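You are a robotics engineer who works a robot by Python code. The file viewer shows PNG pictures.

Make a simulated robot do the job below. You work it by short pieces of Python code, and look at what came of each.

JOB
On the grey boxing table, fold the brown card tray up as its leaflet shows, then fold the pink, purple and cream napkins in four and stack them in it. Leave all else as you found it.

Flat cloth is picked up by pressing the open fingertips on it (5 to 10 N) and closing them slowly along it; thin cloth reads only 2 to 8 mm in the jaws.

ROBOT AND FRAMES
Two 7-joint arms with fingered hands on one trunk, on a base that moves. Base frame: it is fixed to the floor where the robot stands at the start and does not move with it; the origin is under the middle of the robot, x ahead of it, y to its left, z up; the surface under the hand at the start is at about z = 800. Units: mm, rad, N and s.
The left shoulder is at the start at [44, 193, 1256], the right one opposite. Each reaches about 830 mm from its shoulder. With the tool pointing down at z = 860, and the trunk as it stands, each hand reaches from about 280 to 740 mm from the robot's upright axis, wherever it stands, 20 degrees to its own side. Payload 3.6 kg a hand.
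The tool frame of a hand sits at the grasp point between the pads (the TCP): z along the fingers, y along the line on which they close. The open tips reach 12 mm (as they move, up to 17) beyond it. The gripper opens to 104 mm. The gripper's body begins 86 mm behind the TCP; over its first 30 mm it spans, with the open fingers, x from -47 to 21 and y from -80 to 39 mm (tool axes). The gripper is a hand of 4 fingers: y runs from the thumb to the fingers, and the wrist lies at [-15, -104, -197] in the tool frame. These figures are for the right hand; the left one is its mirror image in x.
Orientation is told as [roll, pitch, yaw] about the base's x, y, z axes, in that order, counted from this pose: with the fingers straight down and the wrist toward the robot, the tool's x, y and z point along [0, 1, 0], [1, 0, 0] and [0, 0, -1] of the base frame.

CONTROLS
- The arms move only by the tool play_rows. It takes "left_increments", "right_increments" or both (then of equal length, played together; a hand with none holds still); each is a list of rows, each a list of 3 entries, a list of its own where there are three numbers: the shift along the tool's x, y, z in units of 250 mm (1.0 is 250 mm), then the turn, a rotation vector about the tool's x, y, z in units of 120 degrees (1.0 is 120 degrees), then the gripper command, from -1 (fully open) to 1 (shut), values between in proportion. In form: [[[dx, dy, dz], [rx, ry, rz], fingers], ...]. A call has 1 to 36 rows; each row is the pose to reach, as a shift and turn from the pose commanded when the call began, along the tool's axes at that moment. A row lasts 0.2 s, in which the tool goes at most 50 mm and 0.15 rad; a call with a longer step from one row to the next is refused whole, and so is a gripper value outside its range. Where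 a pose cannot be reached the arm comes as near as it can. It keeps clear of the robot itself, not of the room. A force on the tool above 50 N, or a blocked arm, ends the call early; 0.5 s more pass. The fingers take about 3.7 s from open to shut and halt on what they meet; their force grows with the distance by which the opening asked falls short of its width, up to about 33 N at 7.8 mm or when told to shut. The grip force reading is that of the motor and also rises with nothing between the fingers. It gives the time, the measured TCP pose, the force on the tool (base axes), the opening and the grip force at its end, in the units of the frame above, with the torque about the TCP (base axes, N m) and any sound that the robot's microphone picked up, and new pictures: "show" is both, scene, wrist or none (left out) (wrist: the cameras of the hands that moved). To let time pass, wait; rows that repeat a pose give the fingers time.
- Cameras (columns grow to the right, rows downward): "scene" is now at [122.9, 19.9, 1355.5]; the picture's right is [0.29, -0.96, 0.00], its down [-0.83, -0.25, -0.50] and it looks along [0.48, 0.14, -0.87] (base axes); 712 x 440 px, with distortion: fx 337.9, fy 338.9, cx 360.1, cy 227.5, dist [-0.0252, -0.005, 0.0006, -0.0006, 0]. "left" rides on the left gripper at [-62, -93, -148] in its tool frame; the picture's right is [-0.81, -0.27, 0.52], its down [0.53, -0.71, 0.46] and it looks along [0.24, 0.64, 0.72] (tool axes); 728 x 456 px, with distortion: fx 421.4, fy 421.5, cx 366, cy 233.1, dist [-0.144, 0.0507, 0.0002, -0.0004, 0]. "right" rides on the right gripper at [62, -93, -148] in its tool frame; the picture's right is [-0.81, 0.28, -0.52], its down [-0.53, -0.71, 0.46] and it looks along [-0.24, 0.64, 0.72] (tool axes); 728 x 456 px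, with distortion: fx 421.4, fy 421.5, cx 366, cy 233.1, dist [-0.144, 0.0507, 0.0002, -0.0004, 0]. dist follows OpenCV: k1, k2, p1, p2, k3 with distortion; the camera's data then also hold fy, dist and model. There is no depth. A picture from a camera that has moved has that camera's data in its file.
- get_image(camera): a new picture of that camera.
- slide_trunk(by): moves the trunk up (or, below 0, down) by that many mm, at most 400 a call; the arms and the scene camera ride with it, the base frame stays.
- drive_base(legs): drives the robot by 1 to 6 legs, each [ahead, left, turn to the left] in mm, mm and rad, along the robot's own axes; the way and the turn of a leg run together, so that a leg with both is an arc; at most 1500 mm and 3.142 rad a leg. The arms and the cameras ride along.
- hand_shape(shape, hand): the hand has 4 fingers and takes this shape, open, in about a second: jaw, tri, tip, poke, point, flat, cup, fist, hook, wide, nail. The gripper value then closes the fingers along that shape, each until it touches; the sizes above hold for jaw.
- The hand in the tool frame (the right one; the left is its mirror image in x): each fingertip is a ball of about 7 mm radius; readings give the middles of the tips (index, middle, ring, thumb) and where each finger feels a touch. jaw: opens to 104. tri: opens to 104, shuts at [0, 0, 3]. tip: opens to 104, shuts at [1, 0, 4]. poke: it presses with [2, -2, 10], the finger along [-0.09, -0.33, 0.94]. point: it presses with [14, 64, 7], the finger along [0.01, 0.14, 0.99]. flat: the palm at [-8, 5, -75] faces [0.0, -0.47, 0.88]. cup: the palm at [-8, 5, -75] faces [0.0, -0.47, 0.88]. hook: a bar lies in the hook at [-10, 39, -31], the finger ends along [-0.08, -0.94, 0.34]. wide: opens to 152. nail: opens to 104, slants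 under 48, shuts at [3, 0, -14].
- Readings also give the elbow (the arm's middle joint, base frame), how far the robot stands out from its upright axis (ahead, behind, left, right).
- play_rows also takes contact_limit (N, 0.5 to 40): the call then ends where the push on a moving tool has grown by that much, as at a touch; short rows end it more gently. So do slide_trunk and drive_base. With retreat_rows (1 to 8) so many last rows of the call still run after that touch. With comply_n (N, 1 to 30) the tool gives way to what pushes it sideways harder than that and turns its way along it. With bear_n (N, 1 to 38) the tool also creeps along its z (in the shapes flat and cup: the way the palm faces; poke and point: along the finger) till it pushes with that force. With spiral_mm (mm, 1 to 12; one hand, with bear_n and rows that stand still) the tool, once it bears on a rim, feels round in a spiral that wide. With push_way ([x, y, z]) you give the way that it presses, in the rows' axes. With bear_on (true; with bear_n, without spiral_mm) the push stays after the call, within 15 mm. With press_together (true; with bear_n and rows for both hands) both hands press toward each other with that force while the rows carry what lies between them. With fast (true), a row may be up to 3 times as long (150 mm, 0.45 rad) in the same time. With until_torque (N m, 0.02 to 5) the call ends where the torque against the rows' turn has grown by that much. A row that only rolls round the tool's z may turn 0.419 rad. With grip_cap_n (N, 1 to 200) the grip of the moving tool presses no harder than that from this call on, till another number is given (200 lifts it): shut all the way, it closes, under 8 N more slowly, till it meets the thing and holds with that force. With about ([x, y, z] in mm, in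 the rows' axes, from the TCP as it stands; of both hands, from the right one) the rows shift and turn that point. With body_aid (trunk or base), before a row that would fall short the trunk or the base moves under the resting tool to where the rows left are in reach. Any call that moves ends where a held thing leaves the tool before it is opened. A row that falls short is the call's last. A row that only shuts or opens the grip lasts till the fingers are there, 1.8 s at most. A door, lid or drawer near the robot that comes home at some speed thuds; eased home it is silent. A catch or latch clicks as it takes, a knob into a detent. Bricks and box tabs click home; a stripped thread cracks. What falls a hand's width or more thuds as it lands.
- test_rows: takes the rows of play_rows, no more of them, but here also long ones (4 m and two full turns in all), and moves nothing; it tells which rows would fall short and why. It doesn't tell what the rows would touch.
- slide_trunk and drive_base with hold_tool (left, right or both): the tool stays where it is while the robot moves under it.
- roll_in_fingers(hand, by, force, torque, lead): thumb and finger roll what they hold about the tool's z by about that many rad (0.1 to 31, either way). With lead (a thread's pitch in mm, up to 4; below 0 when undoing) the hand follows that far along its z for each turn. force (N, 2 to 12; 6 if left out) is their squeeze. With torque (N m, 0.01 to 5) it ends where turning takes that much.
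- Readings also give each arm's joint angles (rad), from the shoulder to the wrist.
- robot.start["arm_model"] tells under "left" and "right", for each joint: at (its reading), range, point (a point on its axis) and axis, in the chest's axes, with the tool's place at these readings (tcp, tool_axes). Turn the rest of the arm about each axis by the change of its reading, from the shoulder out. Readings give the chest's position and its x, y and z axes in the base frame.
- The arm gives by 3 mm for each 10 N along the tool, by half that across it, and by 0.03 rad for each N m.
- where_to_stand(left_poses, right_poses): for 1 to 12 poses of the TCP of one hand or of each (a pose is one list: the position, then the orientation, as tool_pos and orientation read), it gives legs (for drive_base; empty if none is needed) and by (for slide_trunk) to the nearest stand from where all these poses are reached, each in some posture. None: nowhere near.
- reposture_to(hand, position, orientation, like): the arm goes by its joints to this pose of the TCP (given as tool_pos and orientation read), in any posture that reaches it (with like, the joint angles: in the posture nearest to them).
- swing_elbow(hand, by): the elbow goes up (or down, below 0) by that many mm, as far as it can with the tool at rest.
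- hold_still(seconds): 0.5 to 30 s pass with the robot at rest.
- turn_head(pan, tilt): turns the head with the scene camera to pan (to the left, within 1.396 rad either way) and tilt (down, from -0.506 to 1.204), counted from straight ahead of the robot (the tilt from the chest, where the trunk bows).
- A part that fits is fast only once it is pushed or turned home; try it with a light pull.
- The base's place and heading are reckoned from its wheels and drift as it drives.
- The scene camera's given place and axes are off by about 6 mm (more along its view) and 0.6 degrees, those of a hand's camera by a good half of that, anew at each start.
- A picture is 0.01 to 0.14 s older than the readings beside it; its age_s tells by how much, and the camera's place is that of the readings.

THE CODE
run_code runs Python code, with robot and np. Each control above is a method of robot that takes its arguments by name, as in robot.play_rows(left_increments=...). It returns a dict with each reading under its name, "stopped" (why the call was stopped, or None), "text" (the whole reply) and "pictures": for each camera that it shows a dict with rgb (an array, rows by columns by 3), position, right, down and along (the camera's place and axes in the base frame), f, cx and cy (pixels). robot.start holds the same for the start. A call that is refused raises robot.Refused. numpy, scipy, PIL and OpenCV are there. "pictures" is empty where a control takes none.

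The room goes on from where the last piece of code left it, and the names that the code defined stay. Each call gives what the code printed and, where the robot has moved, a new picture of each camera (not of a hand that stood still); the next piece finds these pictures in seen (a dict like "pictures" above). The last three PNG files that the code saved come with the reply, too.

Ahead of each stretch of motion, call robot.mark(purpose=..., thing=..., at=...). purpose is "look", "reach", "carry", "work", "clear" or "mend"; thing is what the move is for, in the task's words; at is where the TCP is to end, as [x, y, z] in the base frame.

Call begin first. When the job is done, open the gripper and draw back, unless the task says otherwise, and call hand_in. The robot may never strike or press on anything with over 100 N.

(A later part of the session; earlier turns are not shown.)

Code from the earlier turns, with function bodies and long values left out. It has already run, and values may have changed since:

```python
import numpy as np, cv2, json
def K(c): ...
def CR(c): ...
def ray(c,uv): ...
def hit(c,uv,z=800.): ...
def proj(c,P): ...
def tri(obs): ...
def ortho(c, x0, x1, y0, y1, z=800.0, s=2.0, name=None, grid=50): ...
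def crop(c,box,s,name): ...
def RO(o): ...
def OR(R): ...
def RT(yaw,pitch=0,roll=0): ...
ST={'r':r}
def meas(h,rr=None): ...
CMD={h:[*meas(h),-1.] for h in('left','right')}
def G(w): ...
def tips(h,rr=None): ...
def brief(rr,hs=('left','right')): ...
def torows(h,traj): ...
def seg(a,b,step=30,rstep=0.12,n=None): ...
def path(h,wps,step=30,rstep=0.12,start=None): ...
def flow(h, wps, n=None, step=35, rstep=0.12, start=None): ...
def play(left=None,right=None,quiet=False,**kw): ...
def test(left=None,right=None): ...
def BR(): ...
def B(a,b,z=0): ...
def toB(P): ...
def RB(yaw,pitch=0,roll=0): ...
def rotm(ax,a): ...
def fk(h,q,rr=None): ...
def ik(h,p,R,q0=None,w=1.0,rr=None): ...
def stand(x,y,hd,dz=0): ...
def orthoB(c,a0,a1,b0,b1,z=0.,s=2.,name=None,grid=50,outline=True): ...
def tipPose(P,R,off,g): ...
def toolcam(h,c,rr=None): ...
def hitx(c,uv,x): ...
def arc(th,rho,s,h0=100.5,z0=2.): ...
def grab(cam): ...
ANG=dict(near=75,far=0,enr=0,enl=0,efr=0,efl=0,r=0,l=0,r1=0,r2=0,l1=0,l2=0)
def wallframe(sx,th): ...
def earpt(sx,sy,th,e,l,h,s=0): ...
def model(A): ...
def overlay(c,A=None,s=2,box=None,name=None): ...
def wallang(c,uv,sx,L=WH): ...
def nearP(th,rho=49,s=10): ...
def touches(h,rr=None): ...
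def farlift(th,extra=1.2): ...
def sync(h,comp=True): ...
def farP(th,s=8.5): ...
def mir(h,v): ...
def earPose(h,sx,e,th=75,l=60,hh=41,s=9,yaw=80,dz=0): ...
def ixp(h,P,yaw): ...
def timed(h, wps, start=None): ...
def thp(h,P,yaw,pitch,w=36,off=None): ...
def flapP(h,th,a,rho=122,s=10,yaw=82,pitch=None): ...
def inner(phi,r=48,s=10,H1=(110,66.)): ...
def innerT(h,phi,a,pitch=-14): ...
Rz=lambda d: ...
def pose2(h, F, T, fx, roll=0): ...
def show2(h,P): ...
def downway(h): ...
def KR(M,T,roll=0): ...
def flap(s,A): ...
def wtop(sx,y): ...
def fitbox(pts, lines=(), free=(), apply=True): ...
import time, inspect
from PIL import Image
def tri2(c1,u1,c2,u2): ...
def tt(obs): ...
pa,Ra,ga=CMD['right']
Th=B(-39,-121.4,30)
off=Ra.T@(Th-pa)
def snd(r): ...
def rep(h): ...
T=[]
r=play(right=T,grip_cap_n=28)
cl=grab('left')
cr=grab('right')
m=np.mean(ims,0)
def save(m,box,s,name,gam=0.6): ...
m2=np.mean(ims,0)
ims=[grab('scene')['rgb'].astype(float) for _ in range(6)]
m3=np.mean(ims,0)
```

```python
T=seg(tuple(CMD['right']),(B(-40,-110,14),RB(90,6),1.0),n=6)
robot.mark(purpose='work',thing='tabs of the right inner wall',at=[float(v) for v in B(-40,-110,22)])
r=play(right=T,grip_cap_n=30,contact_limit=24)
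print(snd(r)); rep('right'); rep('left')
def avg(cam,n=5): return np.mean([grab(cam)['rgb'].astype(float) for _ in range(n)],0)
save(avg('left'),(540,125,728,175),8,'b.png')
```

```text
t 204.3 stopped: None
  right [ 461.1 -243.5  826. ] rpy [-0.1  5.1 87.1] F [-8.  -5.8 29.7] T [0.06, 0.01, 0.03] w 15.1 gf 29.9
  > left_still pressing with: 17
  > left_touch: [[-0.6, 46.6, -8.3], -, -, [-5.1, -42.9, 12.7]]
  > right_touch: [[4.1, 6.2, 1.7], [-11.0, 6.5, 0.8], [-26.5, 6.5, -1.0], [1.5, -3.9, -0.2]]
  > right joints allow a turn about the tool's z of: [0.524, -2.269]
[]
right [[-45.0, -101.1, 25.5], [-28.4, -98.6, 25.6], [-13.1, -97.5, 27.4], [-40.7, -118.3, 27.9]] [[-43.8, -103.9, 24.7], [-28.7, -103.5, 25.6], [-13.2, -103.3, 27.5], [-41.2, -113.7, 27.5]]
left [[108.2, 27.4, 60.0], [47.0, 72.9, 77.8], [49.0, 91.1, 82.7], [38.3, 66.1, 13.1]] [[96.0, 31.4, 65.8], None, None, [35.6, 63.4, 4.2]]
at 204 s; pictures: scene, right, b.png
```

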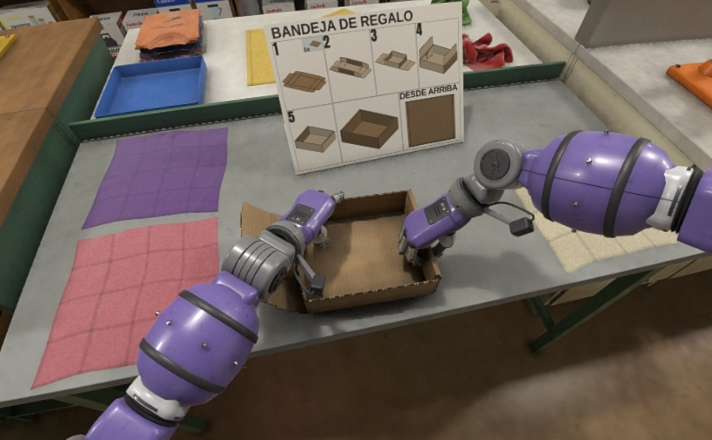

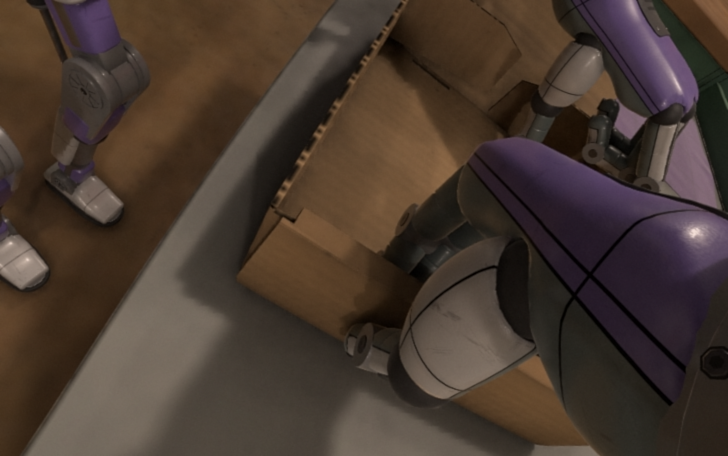

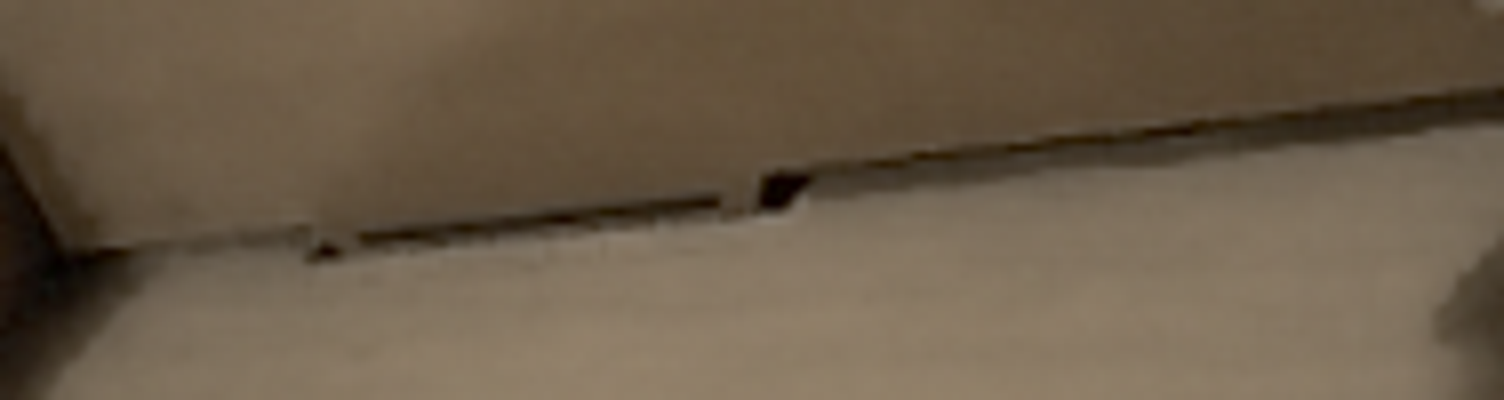

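```python
print(toB(CMD['left'][0]), toB(meas('left')[0]) if isinstance(meas('left'),(tuple,list)) else meas('left'), CMD['left'][2])
sync('left')
pl,Rl,gl=CMD['left']
print(toB(pl),gl)
L1=(pl+np.array([0,0,35.]),Rl,G(84))
L2=(pl+np.array([-8,-10,85.]),RB(-45,-22),G(84))
TL=flow('left',[L1,L2],n=5)
L3=(B(45,-70,125),RB(-80,-8),1.0); L4=(B(48,-99,90),RB(-90,-5),1.0)
print(test(left=TL+path('left',[L3,L4],start=L2))['text'])
for P in (L2,L3,L4):
    print('cam',toB(P[0]+P[1]@np.array([-62,-93,-148])).round(0),'wrist',toB(P[0]+P[1]@np.array([15,-104,-197])).round(0))
pr,Rr,_=CMD['right']
print('right cam',toB(pr+Rr@np.array([62,-93,-148])).round(0),'wrist',toB(pr+Rr@np.array([-15,-104,-197])).round(0))
```

```text
[67.2 51.  31.5] [65.  51.3 36. ] -0.4037087856016952
[65.4 50.5 31.8] -0.4037087856016952
every row is in reach
left fingertips at the last pose, as now bent (base frame): [[549.0, -293.0, 882.0], [560.0, -232.0, 931.0], [576.0, -228.0, 938.0], [550.0, -200.0, 873.0]]
every row is in reach
left fingertips at the last pose, as now bent (base frame): [[549.0, -293.0, 882.0], [560.0, -232.0, 931.0], [576.0, -228.0, 938.0], [550.0, -200.0, 873.0]]
cam [-86.  96. 219.] wrist [-52. 171. 260.]
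cam [-36.  30. 259.] wrist [ 37.  61. 306.]
cam [-14.   7. 229.] wrist [ 63.  22. 277.]
right cam [-101. -189.  174.] wrist [ -24. -195.  224.]
at 204 s; pictures: scene
```

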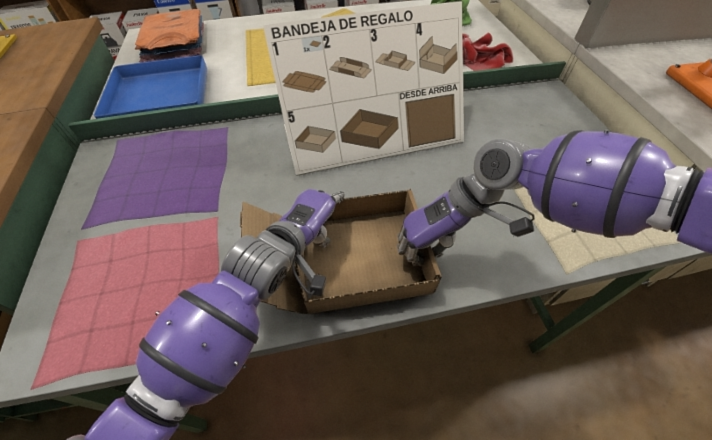

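```python
TR=seg(tuple(CMD['right']),(B(-41.5,-110.5,22),RB(90,6),1.0),n=len(TL))
robot.mark(purpose='reach',thing='top of the right end wall',at=[float(v) for v in L4[0]])
r=play(left=TL,right=TR)
r=robot.hand_shape(shape='jaw',hand='left'); ST['r']=r
sync('left'); CMD['left'][2]=-1.0
print(toB(CMD['left'][0]))
TL2=flow('left',[L3,L4],n=14)
TL2=[(p_,R_,1.0) for p_,R_,_ in TL2]+[L4]*2
r=play(left=TL2)
print(snd(r)); rep('right'); rep('left')
cl=grab('left'); 
```

```text
t 205.7 stopped: stopped in row 3 (left hand): the held thing left the tool; the commanded pose is now the measured one
  left [573.6 -90.  877.5] rpy [  0.3 -26.1 -38.6] F [-0.1  0.   0.2] T [0.02, 0.02, 0.0] w 84.5 gf 0.1
  right [ 462.5 -243.9  827.4] rpy [-0.3  5.5 87.2] F [-0.4 -0.1  1.7] T [0.07, 0.0, 0.04] w 13.5 gf 30.2
  > right_touch: [[4.3, 7.1, 1.9], [-11.6, 7.2, 2.0], [-26.8, 6.9, 0.0], [0.8, -3.0, 0.1]]
  > left joints allow a turn about the tool's z of: [4.712, -0.524]
  > right joints allow a turn about the tool's z of: [2.793, -2.269]
  > stopped in row 3 (left hand): the held thing left the tool; the commanded pose is now the measured one
[64.6 49.1 77.8]
t 210.3 stopped: None
  left [ 548.4 -237.3  888.7] rpy [ -0.1  -4.8 -92.7] F [-0.2  0.4  0.4] T [-0.01, -0.04, 0.03] w 0.0 gf 0.0
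  > left_mean force: [-0.11, 0.31, 0.17]
  > right_mean force: [-1.4, -0.31, 4.49]
  > right_touch: [[2.6, 6.9, 1.8], [-11.3, 7.5, 1.6], [-27.1, 5.9, 0.8], [0.2, -2.7, 0.6]]
  > left joints allow a turn about the tool's z of: [0.524, -1.571]
[]
right [[-42.0, -99.2, 24.4], [-27.6, -98.5, 26.8], [-11.2, -99.6, 28.0], [-38.6, -118.1, 27.9]] [[-41.2, -103.1, 25.8], [-27.3, -102.5, 26.1], [-11.5, -103.9, 27.1], [-38.8, -112.6, 28.0]]
left [[41.4, -103.0, 86.5], [58.3, -103.2, 85.6], [75.3, -103.4, 90.5], [46.4, -88.3, 85.5]] None
at 210 s; pictures: scene, left
```

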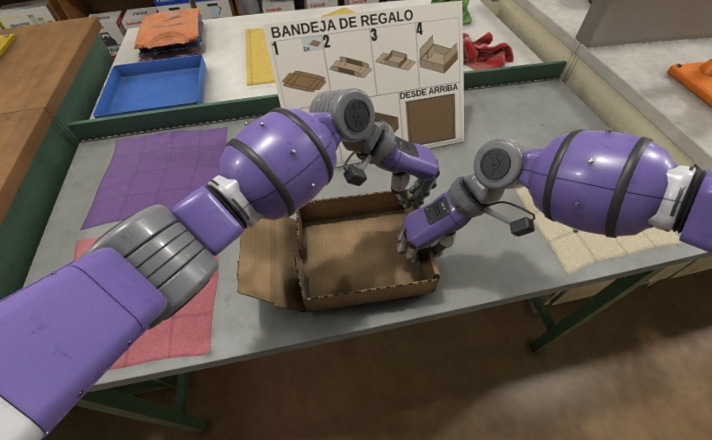

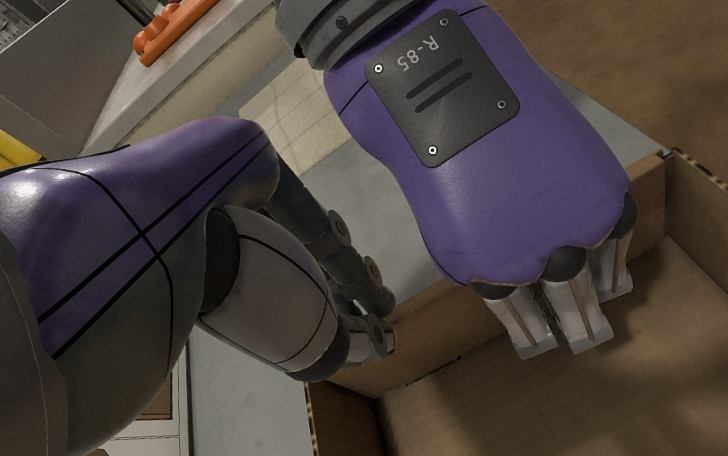

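```python
m=avg('left')
save(m,(340,270,540,420),7,'b.png')
save(m,(600,130,728,260),8,'c.png')
# rim inner top edge
for uv in [(395,322),(466,286),(664,160)]:
    print([toB(hit(cl,uv,799+z)).round(1) for z in (66,69)])
for uv in [(405,383),(460,357)]: print(toB(hit(cl,uv,801.7)).round(1))
print([proj(cl,t) for t in tips('left')])
```

```text
[array([[  44.9, -103.6,   66. ]]), array([[  43.8, -101.6,   69. ]])]
[array([[   7. , -101.2,   66. ]]), array([[  6.6, -99.3,  69. ]])]
[array([[ -93.3, -103.9,   66. ]]), array([[ -91.8, -101.9,   69. ]])]
[[  74.7 -104.1    2.7]]
[[  37.2 -102.4    2.7]]
[array([[379.3, 302.3]]), array([[349.5, 320.9]]), array([[313.5, 333.9]]), array([[379.4, 336.4]])]
at 210 s; pictures: b.png, c.png
```

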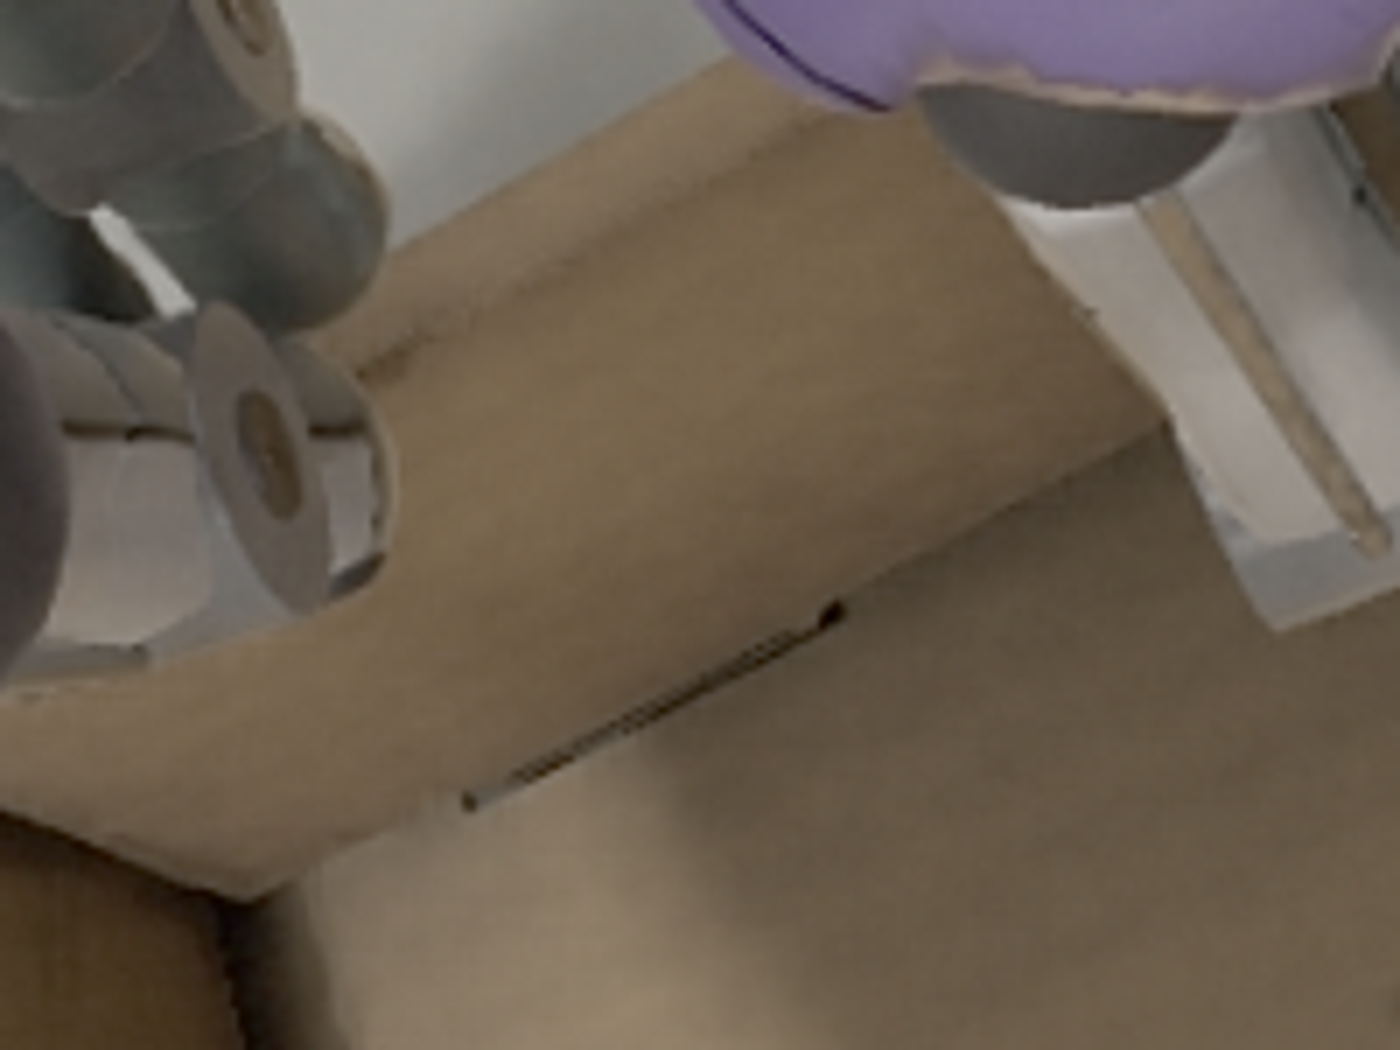

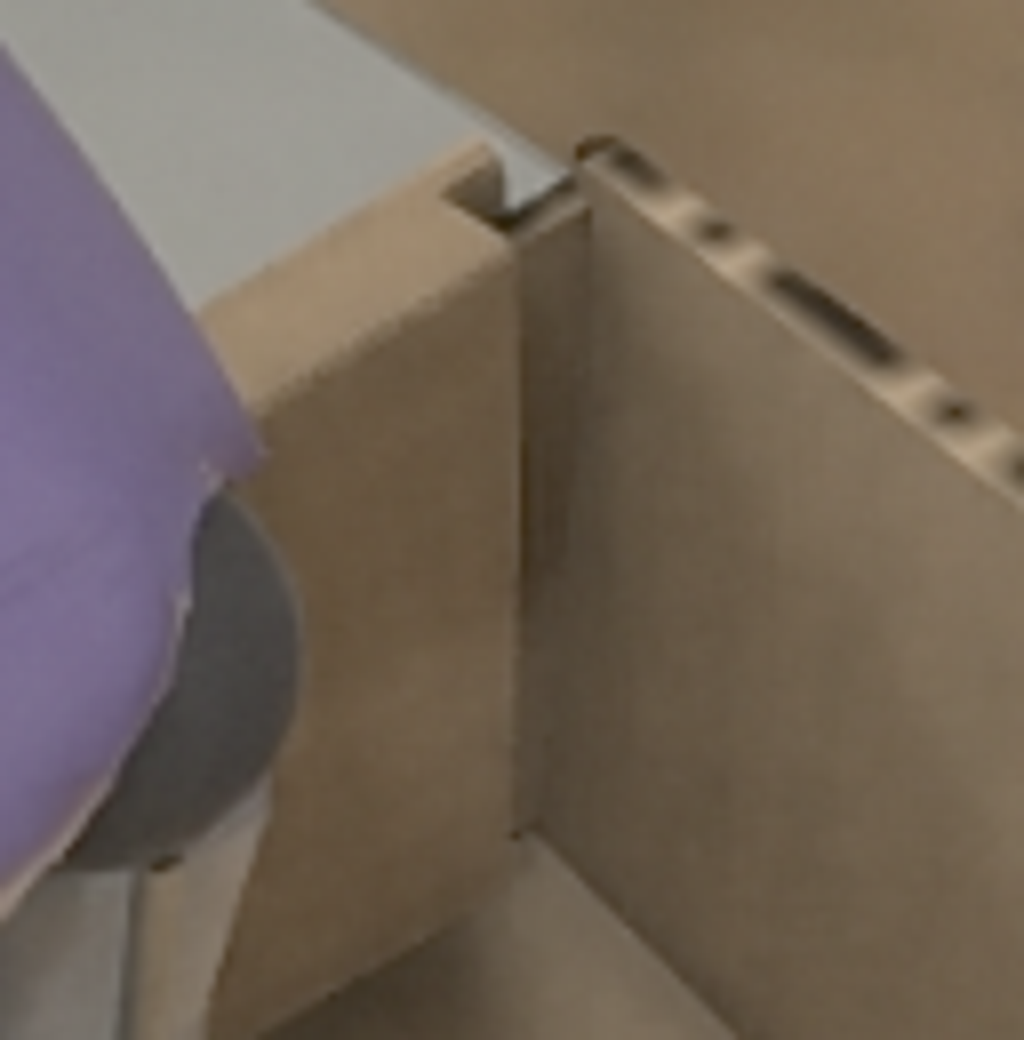

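```python
T=seg(tuple(CMD['left']),(B(44,-101,80),RB(-90,-5),1.0),n=2)+seg((B(44,-101,80),RB(-90,-5),1.0),(B(44,-101,64),RB(-90,-5),1.0),n=8)
robot.mark(purpose='work',thing='top of the right end wall',at=[float(v) for v in B(44,-101,76)])
r=play(left=T,contact_limit=28)
print(snd(r)); rep('right'); rep('left')
m=avg('left')
save(m,(340,270,540,420),6,'b.png')
```

```text
t 212.8 stopped: None
  left [ 545.8 -243.3  876.7] rpy [ -0.2  -5.9 -92.6] F [ 0.   0.4 26.1] T [-0.1, 0.25, 0.04] w 0.0 gf 3.2
  > left_touch: [[-9.6, 2.3, 10.0], [7.4, -1.9, 7.2], -, -]
  > right_touch: [[9.7, 5.6, 3.1], [-10.6, 5.6, 2.1], [-27.4, 6.8, 0.1], [1.3, -4.5, 0.5]]
  > left joints allow a turn about the tool's z of: [0.524, -1.396]
[]
right [[-47.1, -99.4, 24.8], [-26.0, -98.1, 26.8], [-9.6, -99.3, 28.1], [-37.6, -117.6, 28.5]] [[-46.7, -104.0, 24.6], [-26.4, -104.0, 25.8], [-9.6, -102.7, 27.8], [-38.3, -113.9, 28.2]]
left [[38.5, -107.3, 74.6], [56.3, -104.2, 75.7], [73.1, -109.3, 77.9], [45.0, -98.8, 74.8]] [[35.3, -108.7, 68.0], [52.3, -104.1, 70.3], None, None]
at 213 s; pictures: scene, left, b.png
```

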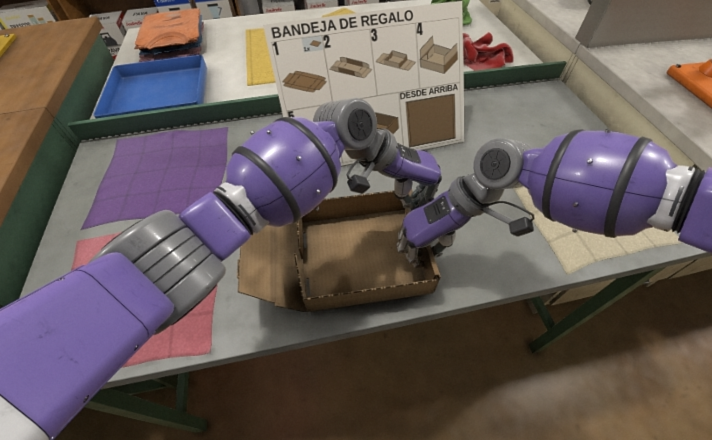

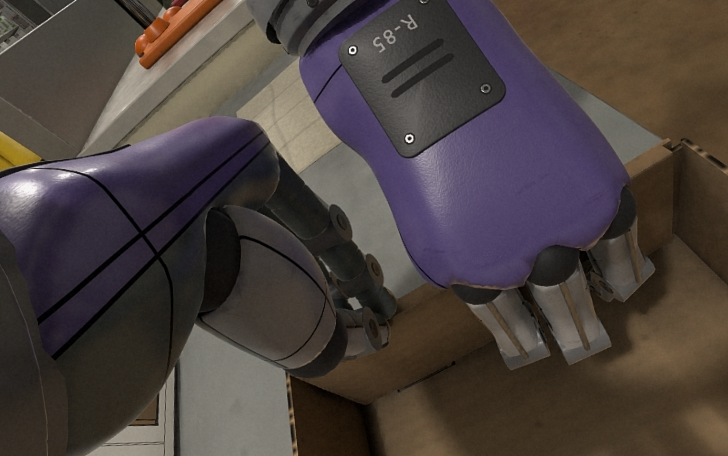

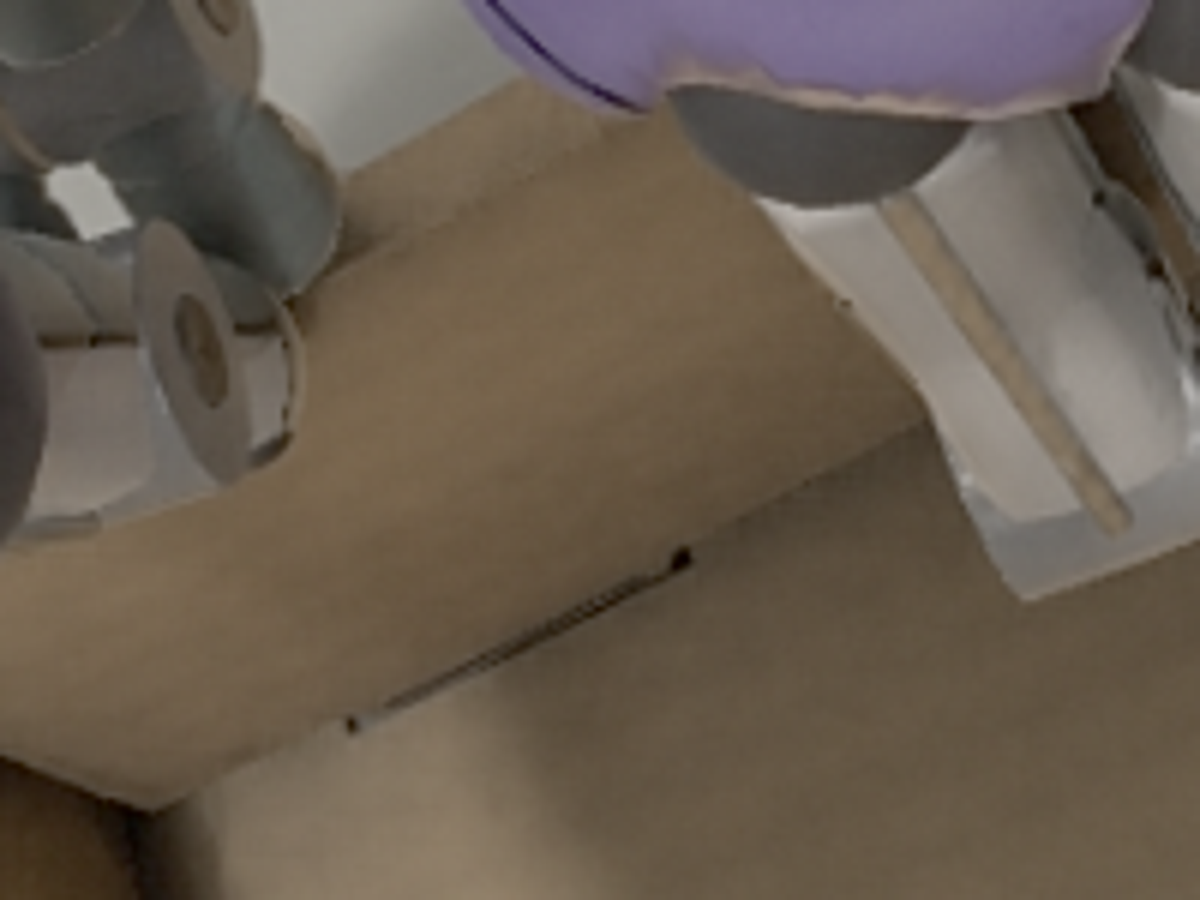

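```python
print(toB(CMD['right'][0]),toB(meas('right')[0]),ST['r']['right_force'])
pr,Rr,_=CMD['right']
TR=seg((pr,Rr,1.0),(pr+np.array([0,0,-5.]),Rr,1.0),n=4); TR+=[TR[-1]]*3
TL=seg(tuple(CMD['left']),(B(44,-100,58),RB(-90,-5),1.0),n=4); TL+=[TL[-1]]*3
r=play(left=TL,right=TR,grip_cap_n=12)
print(snd(r)); rep('right'); rep('left')
m=avg('left')
save(m,(340,270,540,420),6,'b.png')
```

```text
[ -38.2 -110.2   27.9] [ -37.  -109.3   28.3] [4.5, -0.4, 3.9]
t 214.4 stopped: None
  left [ 545.5 -241.8  876.3] rpy [ -0.1  -6.5 -93.2] F [ 2.6 -4.6 41.8] T [-0.21, 0.35, 0.08] w 0.0 gf 3.3
  right [ 461.7 -242.5  824.7] rpy [-0.5  5.4 87.1] F [-0.9 -0.4  8.5] T [0.07, -0.06, -0.01] w 13.5 gf 11.9
  > left_mean force: [2.73, -4.51, 42.08]
  > left_touch: [[-8.8, 2.9, 11.5], -, -, -]
  > right_mean force: [-0.95, -0.34, 9.01]
  > right_touch: [[4.7, 7.3, 2.5], [-10.3, 5.9, 1.9], [-27.1, 6.4, -0.3], [-0.2, -3.7, 0.8]]
  > left joints allow a turn about the tool's z of: [0.524, -1.396]
  > right joints allow a turn about the tool's z of: [2.793, -1.222]
  > heard: click, click
['heard: click, click']
right [[-44.1, -98.4, 21.5], [-28.5, -97.4, 22.9], [-11.8, -98.7, 25.5], [-39.1, -117.7, 24.9]] [[-43.8, -101.8, 22.5], [-28.8, -103.1, 23.3], [-12.0, -102.4, 25.6], [-38.9, -112.6, 25.3]]
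left [[38.8, -104.9, 74.1], [55.0, -105.1, 73.9], [72.7, -108.1, 77.6], [46.0, -95.6, 74.9]] [[35.7, -108.0, 66.2], None, None, None]
at 214 s; pictures: scene, b.png
```

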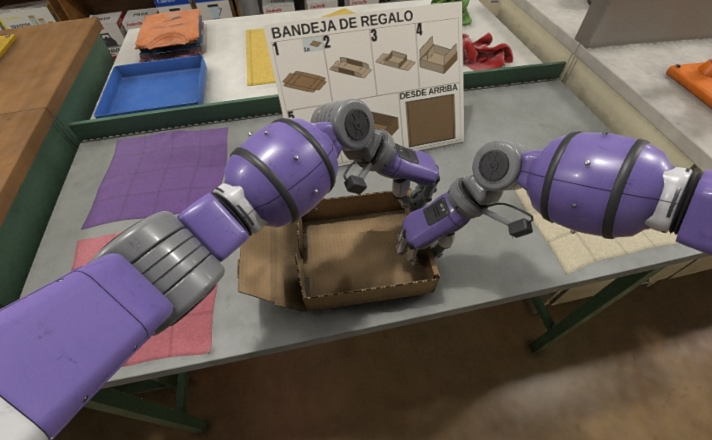

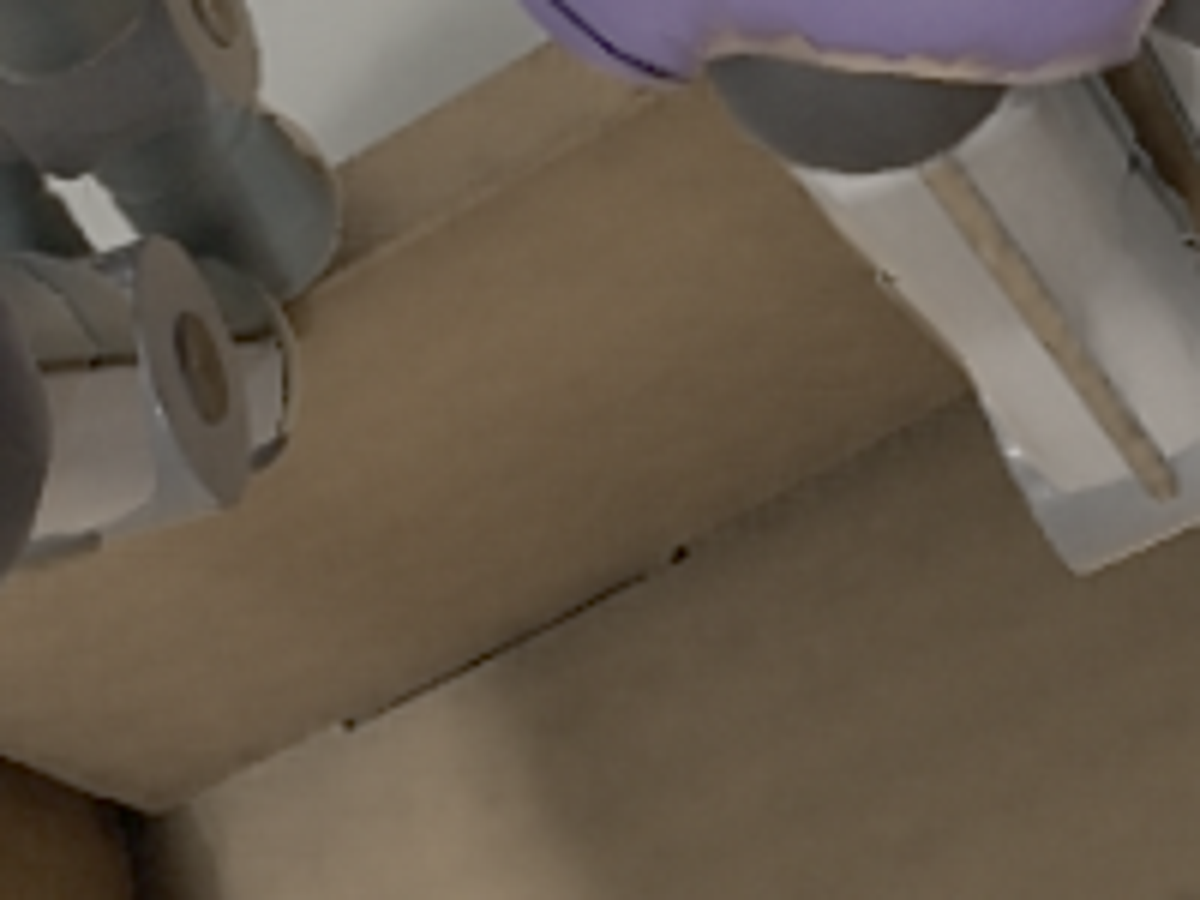

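```python
def KL(M,T_):
    # left jaw: middle finger centre M and thumb centre T_ as (X',b,z)
    for fx in (-11,11):
        P=pose2('left',np.array(M,float),np.array(T_,float),fx)
        w=(1-P[2])/2*104
        mid=toB(P[0]+P[1]@np.array([11,w/2+7,4]))
        if np.linalg.norm(mid-np.array(M))<3.5: return P
    raise Exception((mid,M))
def KLy(F,Tb,Tz,yaw):
    # choose thumb X' for a wanted box yaw
    best=None
    for tx in np.arange(F[0]-90,F[0]+20,0.5):
        P=KL(F,(tx,Tb,Tz)); y=BR().T@P[1][:,1]; a=np.degrees(np.arctan2(y[1],y[0]))
        if best is None or abs(a-yaw)<best[0]: best=(abs(a-yaw),P,tx)
    return best[1]
AW=[KLy((-28,228,80),262,50,-65),KLy((-28,190,88),226,54,-68),KLy((-28,152,106),190,66,-72),KLy((-28,120,115),160,70,-76),
    KLy((-28,95,113),140,66,-80),KLy((-28,75,100),129,56,-84),KLy((-28,63,84),127,48,-88),KLy((-28,62,69),126,42,-90)]
for P in AW: show2('left',P)
U1=(B(44,-98,112),RB(-90,-6),G(10)); U2=(B(10,70,175),RB(-75,-20),G(30)); U3=(AW[0][0]+np.array([0,5,75.]),AW[0][1],AW[0][2])
TA=flow('left',[U1,U2,U3,AW[0]],step=45)
TB=flow('left',AW[1:],step=18,start=AW[0])
print(len(TA),len(TB))
print(test(left=TA)['text']); 
print(test(left=[U1,U2,U3]+AW)['text'])
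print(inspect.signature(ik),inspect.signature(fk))
cs=grab('scene'); 
A=dict(ANG); A.update(near=85.5,far=87,r=90,r1=90,r2=92,enl=86,efl=86)
overlay(cs,A,s=4,box=(215,170,465,330),name='a.png')
```

```text
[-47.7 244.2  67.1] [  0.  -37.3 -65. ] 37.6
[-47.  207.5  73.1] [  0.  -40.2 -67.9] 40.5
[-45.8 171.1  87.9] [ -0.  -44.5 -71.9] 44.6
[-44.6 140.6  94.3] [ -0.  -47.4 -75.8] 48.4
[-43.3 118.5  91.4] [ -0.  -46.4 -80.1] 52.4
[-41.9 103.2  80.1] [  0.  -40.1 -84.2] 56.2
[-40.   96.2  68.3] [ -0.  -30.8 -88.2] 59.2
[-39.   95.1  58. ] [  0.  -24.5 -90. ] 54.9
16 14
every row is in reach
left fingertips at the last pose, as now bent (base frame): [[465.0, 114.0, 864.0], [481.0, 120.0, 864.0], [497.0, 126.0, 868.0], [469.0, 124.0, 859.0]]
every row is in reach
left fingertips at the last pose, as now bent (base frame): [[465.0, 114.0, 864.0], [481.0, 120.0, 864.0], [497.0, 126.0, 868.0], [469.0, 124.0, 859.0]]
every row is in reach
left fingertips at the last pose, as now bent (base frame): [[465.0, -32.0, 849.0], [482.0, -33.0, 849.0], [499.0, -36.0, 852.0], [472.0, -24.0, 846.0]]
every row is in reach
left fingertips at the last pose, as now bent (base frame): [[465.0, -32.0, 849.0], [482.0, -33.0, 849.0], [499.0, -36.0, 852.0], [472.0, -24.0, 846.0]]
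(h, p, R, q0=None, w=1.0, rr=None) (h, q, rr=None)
at 214 s; pictures: scene, a.png
```

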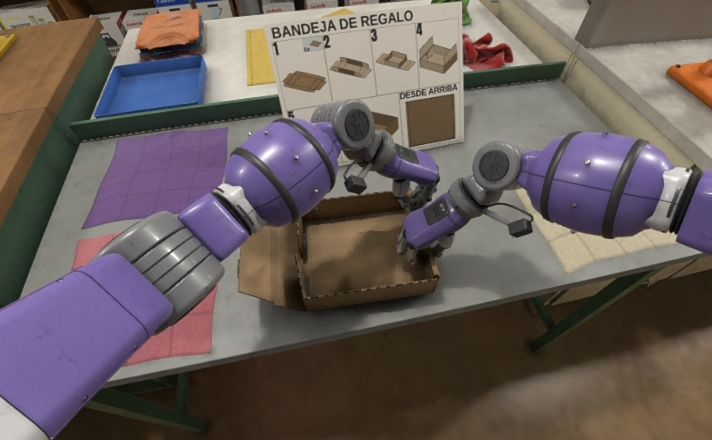

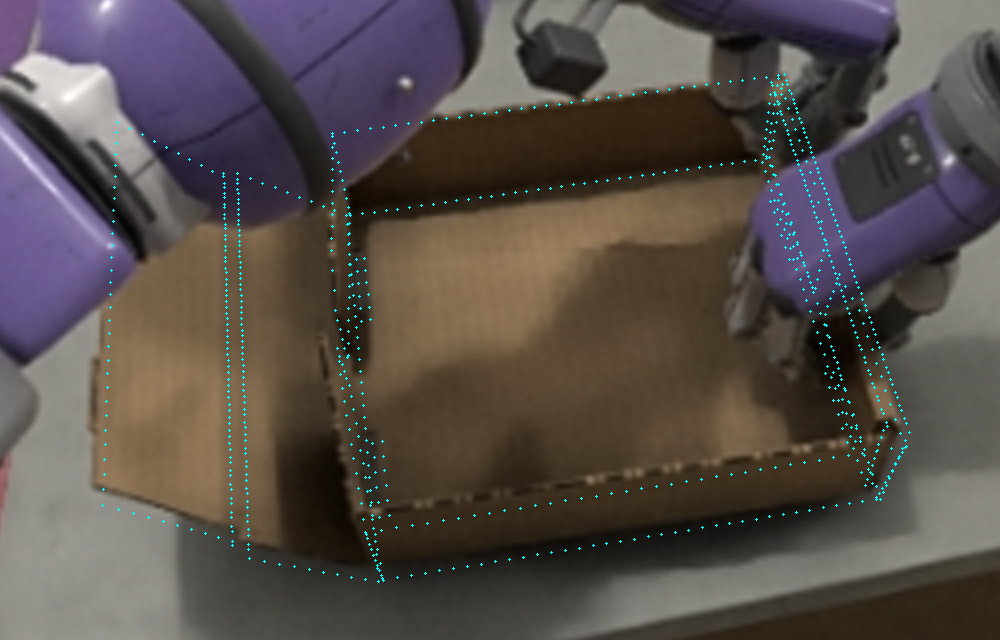

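```python
import re
def go(left=None,right=None,tries=4,**kw):
    """play, and carry on after the harmless 'held thing left the tool' stop"""
    for _ in range(tries):
        rr=play(left=left,right=right,**kw)
        st=rr['stopped']
        if st and 'held thing left' in st:
            n=int(re.search(r'row (\d+)',st).group(1))
            for h,TT in (('left',left),('right',right)):
                if TT is not None: sync(h)
            k=max(n-1,0)
            def rest(h,TT):
                if TT is None: return None
                return list(TT[k:])
            left,right=rest('left',left),rest('right',right)
            # bridge if the first step is too long
            nb=1
            for h,TT in (('left',left),('right',right)):
                if TT is not None: nb=max(nb,len(seg(tuple(CMD[h]),TT[0],step=45,rstep=0.13)))
            if nb>1:
                if left is not None: left=seg(tuple(CMD['left']),left[0],n=nb)+left[1:]
                if right is not None: right=seg(tuple(CMD['right']),right[0],n=nb)+right[1:]
            continue
        return rr
    return rr
robot.mark(purpose='reach',thing='left end wall of the card tray',at=[float(v) for v in AW[0][0]])
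r=go(left=TA)
rep('left'); rep('right')
cl=grab('left')
```

```text
t 218.1 stopped: None
  left [469.9 118.5 865.6] rpy [  0.4 -35.2 -68. ] F [-0.1  0.1  0.4] T [0.05, 0.0, 0.03] w 36.7 gf 0.0
  > right_touch: [[5.4, 6.0, 3.0], [-10.9, 6.1, 2.1], [-27.4, 6.0, -0.7], [0.7, -4.3, 0.8]]
  > left joints allow a turn about the tool's z of: [2.618, -1.396]
left [[-45.3, 228.0, 78.1], [-30.0, 237.0, 77.9], [-15.4, 244.7, 81.0], [-58.3, 270.2, 48.9]] None
right [[-43.3, -98.9, 21.9], [-27.1, -98.0, 22.0], [-10.3, -99.2, 24.5], [-39.0, -118.6, 23.8]] [[-43.1, -103.7, 21.2], [-26.8, -103.5, 22.2], [-10.3, -103.3, 25.1], [-38.4, -113.7, 24.4]]
at 218 s; pictures: scene, left
```

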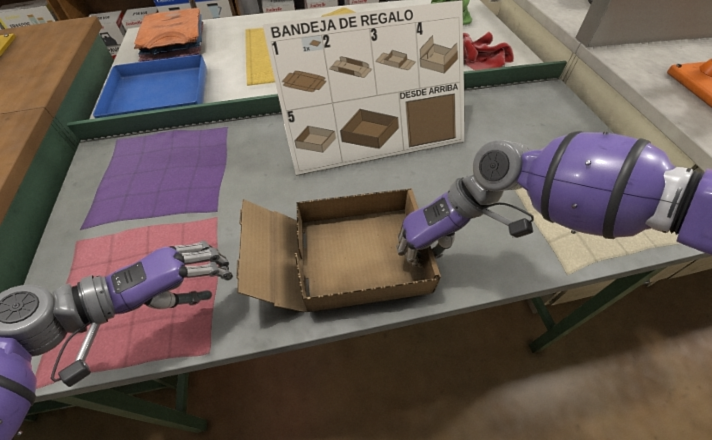

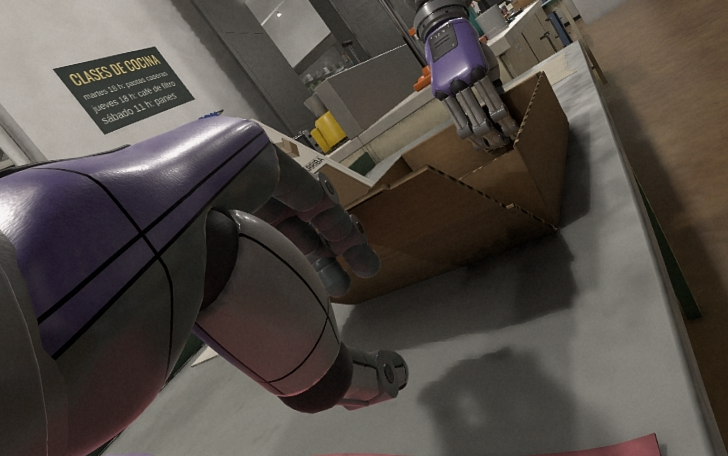

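```python
sync('left')
TB=flow('left',AW[1:4],step=18)
robot.mark(purpose='work',thing='left end wall of the card tray',at=[float(v) for v in AW[-1][0]])
r=go(left=TB,contact_limit=10)
rep('left'); rep('right')
cs=grab('scene'); cl=grab('left')
crop(cs,(215,150,465,330),4,'a.png')
```

```text
t 223.6 stopped: None
  left [469.1   7.3 893.3] rpy [ -0.2 -47.3 -78.7] F [-0.7  2.   0.4] T [0.0, -0.01, 0.07] w 47.8 gf 0.1
  > left_touch: [[-9.6, 33.5, 12.4], -, -, -]
  > right_touch: [[4.8, 6.4, 3.7], [-11.3, 5.7, 2.2], [-26.8, 5.8, 0.8], [0.7, -4.4, 1.7]]
  > left joints allow a turn about the tool's z of: [2.443, -0.698]
left [[-45.0, 116.2, 113.3], [-28.7, 120.7, 114.8], [-12.0, 126.8, 116.9], [-48.6, 159.2, 70.1]] [[-46.2, 107.8, 110.5], None, None, None]
right [[-42.5, -99.2, 21.0], [-27.2, -98.4, 21.8], [-11.1, -97.8, 24.7], [-39.2, -118.6, 24.8]] [[-42.6, -103.8, 20.3], [-26.5, -104.3, 21.9], [-11.0, -104.0, 23.4], [-38.5, -114.3, 23.3]]
at 224 s; pictures: scene, left, a.png
```

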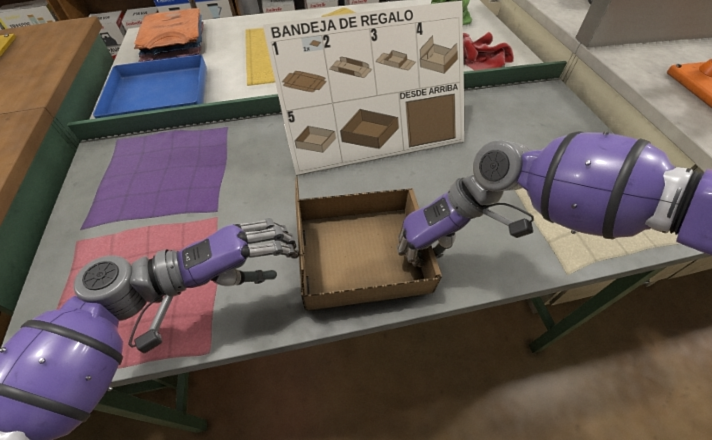

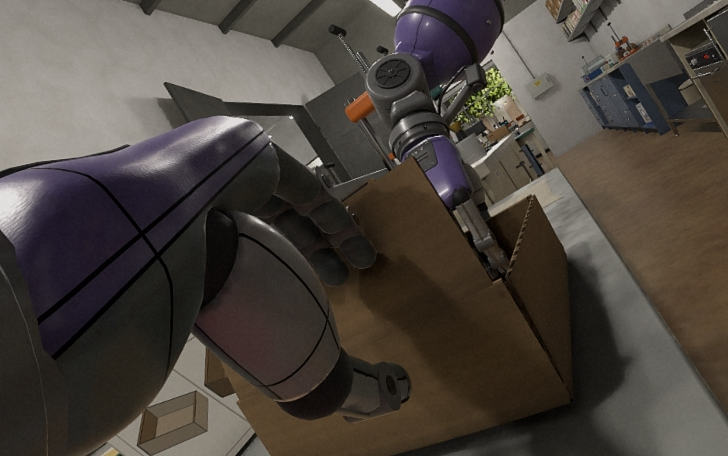

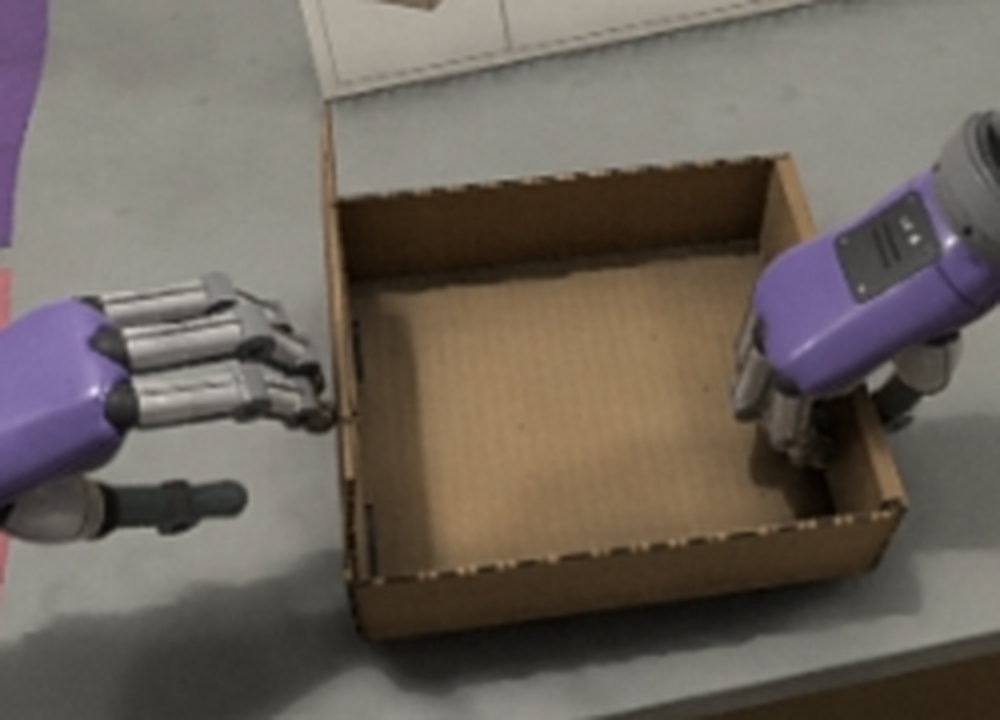

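```python
TB=flow('left',AW[4:],step=12)
r=go(left=TB,contact_limit=12)
rep('left'); rep('right')
cs=grab('scene'); cl=grab('left')
crop(cs,(215,150,465,330),4,'a.png')
```

```text
t 226.7 stopped: None
  left [472.5 -38.8 858.3] rpy [ -0.1 -24.9 -93. ] F [-0.1  0.6  2.8] T [-0.08, -0.07, 0.09] w 54.0 gf 0.1
  > left_touch: [-, [12.3, 34.4, 11.7], -, -]
  > right_touch: [[4.8, 5.9, 2.6], [-9.8, 5.6, 1.7], [-26.4, 4.8, 0.7], [-0.1, -4.0, 1.5]]
  > left joints allow a turn about the tool's z of: [2.618, -2.094]
left [[-45.1, 62.1, 69.7], [-28.1, 61.9, 70.2], [-11.9, 63.1, 73.6], [-39.5, 124.2, 41.5]] [None, [-26.6, 59.0, 63.2], None, None]
right [[-42.6, -100.1, 20.6], [-27.1, -98.6, 21.5], [-11.1, -99.3, 23.1], [-39.1, -118.8, 24.6]] [[-42.5, -104.4, 21.2], [-27.9, -104.5, 22.2], [-11.3, -105.2, 23.4], [-37.6, -114.1, 23.3]]
at 227 s; pictures: scene, left, a.png
```

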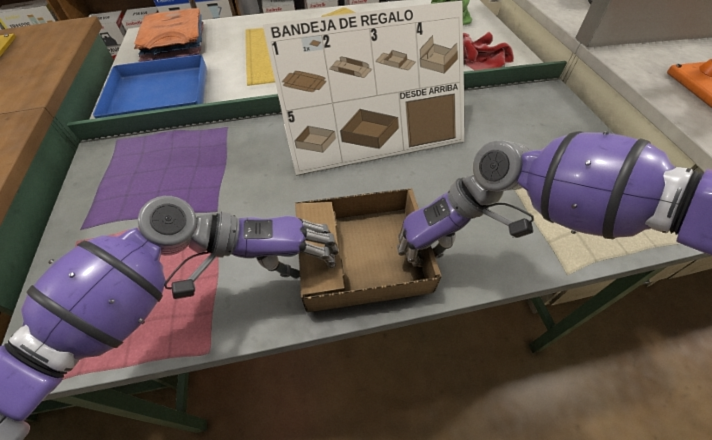

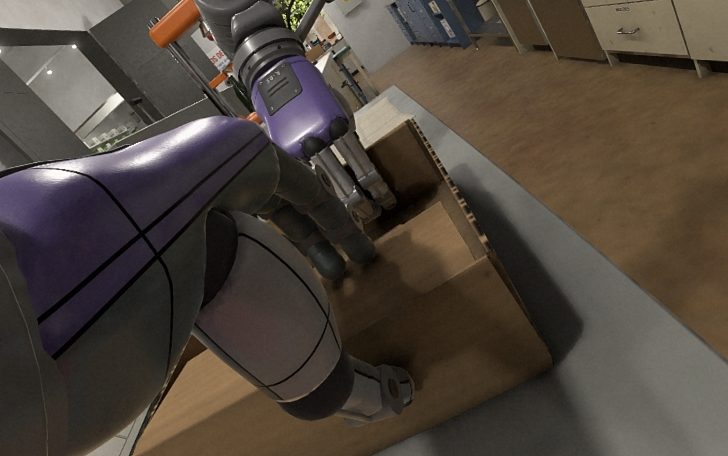

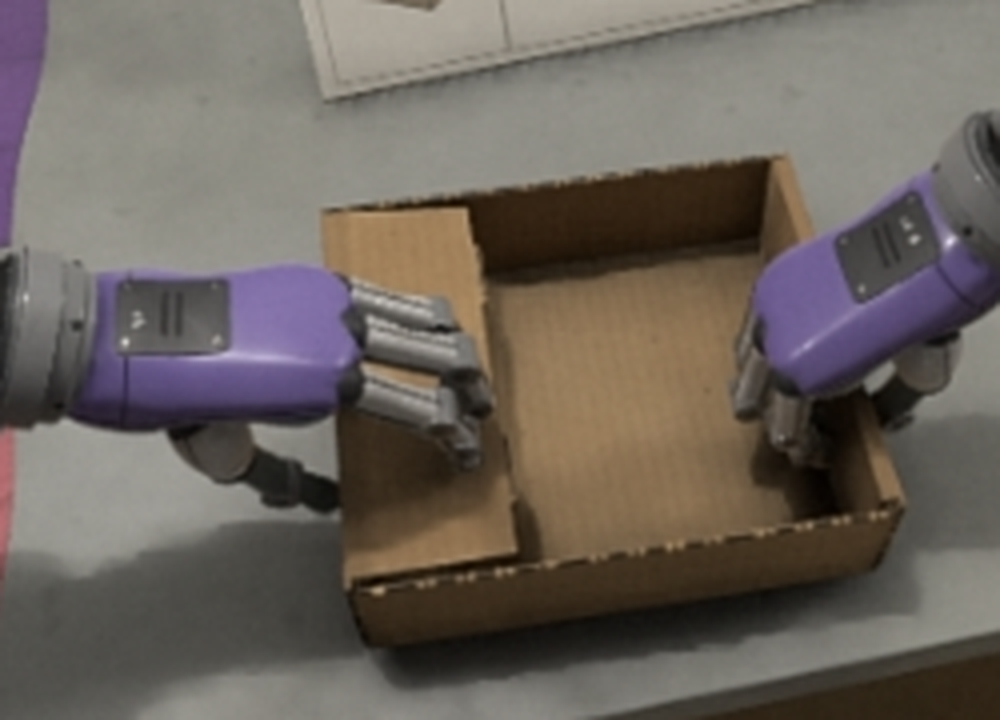

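```python
CW=[KL((-28,63,58),(-39,124,42)),KL((-28,66,46),(-39,123,38)),KL((-28,72,35),(-39,123,31)),KL((-28,83,27),(-39,122,26))]
T=flow('left',CW,n=11)
robot.mark(purpose='work',thing='left inner wall of the card tray',at=[float(v) for v in B(-39,110,25)])
r=go(left=T,contact_limit=14,grip_cap_n=28)
if not r['stopped']:
    P=(B(-39,110,25),RB(-90,-2),1.0)
    T=[(p_,R_,1.0) for p_,R_,_ in seg(tuple(CMD['left']),P,n=4)]+[P]*2
    Th=B(-39,121.4,25); off=P[1].T@(Th-P[0])
    for pit in [-5,-8,-11,-14,-14,-14]:
        Rb=RB(-90,pit); T.append((Th-Rb@off,Rb,1.0))
    r=go(left=T,grip_cap_n=28)
rep('left'); rep('right')
cs=grab('scene'); cl=grab('left'); cr=grab('right')
crop(cs,(215,150,465,330),4,'a.png')
save(avg('right'),(330,0,600,170),4,'b.png')
```

```text
t 229.5 stopped: None
  left [473.1 -33.1 830.1] rpy [ -0.1  -4.9 -92.8] F [ 0.  -0.6  4.8] T [-0.03, -0.03, 0.04] w 34.3 gf 5.4
  > left_touch: [[-6.6, 18.9, 5.8], -, [27.3, 17.7, 2.3], [-0.4, -15.0, 3.5]]
  > right_touch: [[5.1, 6.7, 3.0], [-11.0, 5.8, 2.3], [-27.8, 4.2, 0.9], [1.3, -4.3, 1.7]]
  > left joints allow a turn about the tool's z of: [2.793, -2.094]
t 232.7 stopped: None
  left [473.1 -23.4 826.8] rpy [  0.  -13.8 -93.2] F [-0.3  2.2  2.8] T [0.16, -0.05, 0.01] w 20.8 gf 28.0
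  > left_mean force: [-0.03, -0.06, 2.93]
  > left_touch: [[-5.2, 11.2, 2.9], [10.1, 10.9, 1.7], [27.3, 10.3, -0.3], [-0.4, -5.8, 1.8]]
  > right_mean force: [-1.46, -0.54, 6.46]
  > right_touch: [[5.2, 5.9, 3.0], [-11.1, 6.7, 2.2], [-27.7, 6.0, 0.9], [1.7, -3.9, 1.7]]
  > left joints allow a turn about the tool's z of: [2.618, -1.92]
left [[-44.7, 95.0, 29.0], [-28.1, 93.9, 29.1], [-10.6, 95.8, 32.1], [-39.1, 120.7, 24.6]] [[-44.3, 99.0, 27.7], [-29.0, 99.5, 28.8], [-11.8, 100.5, 30.5], [-39.5, 115.8, 24.7]]
right [[-42.6, -100.0, 20.7], [-26.6, -99.6, 21.5], [-10.5, -99.3, 23.2], [-38.7, -119.1, 23.3]] [[-42.9, -104.3, 20.9], [-26.6, -103.4, 21.7], [-10.0, -104.0, 23.2], [-39.4, -113.9, 23.2]]
at 233 s; pictures: scene, left, a.png, b.png
```

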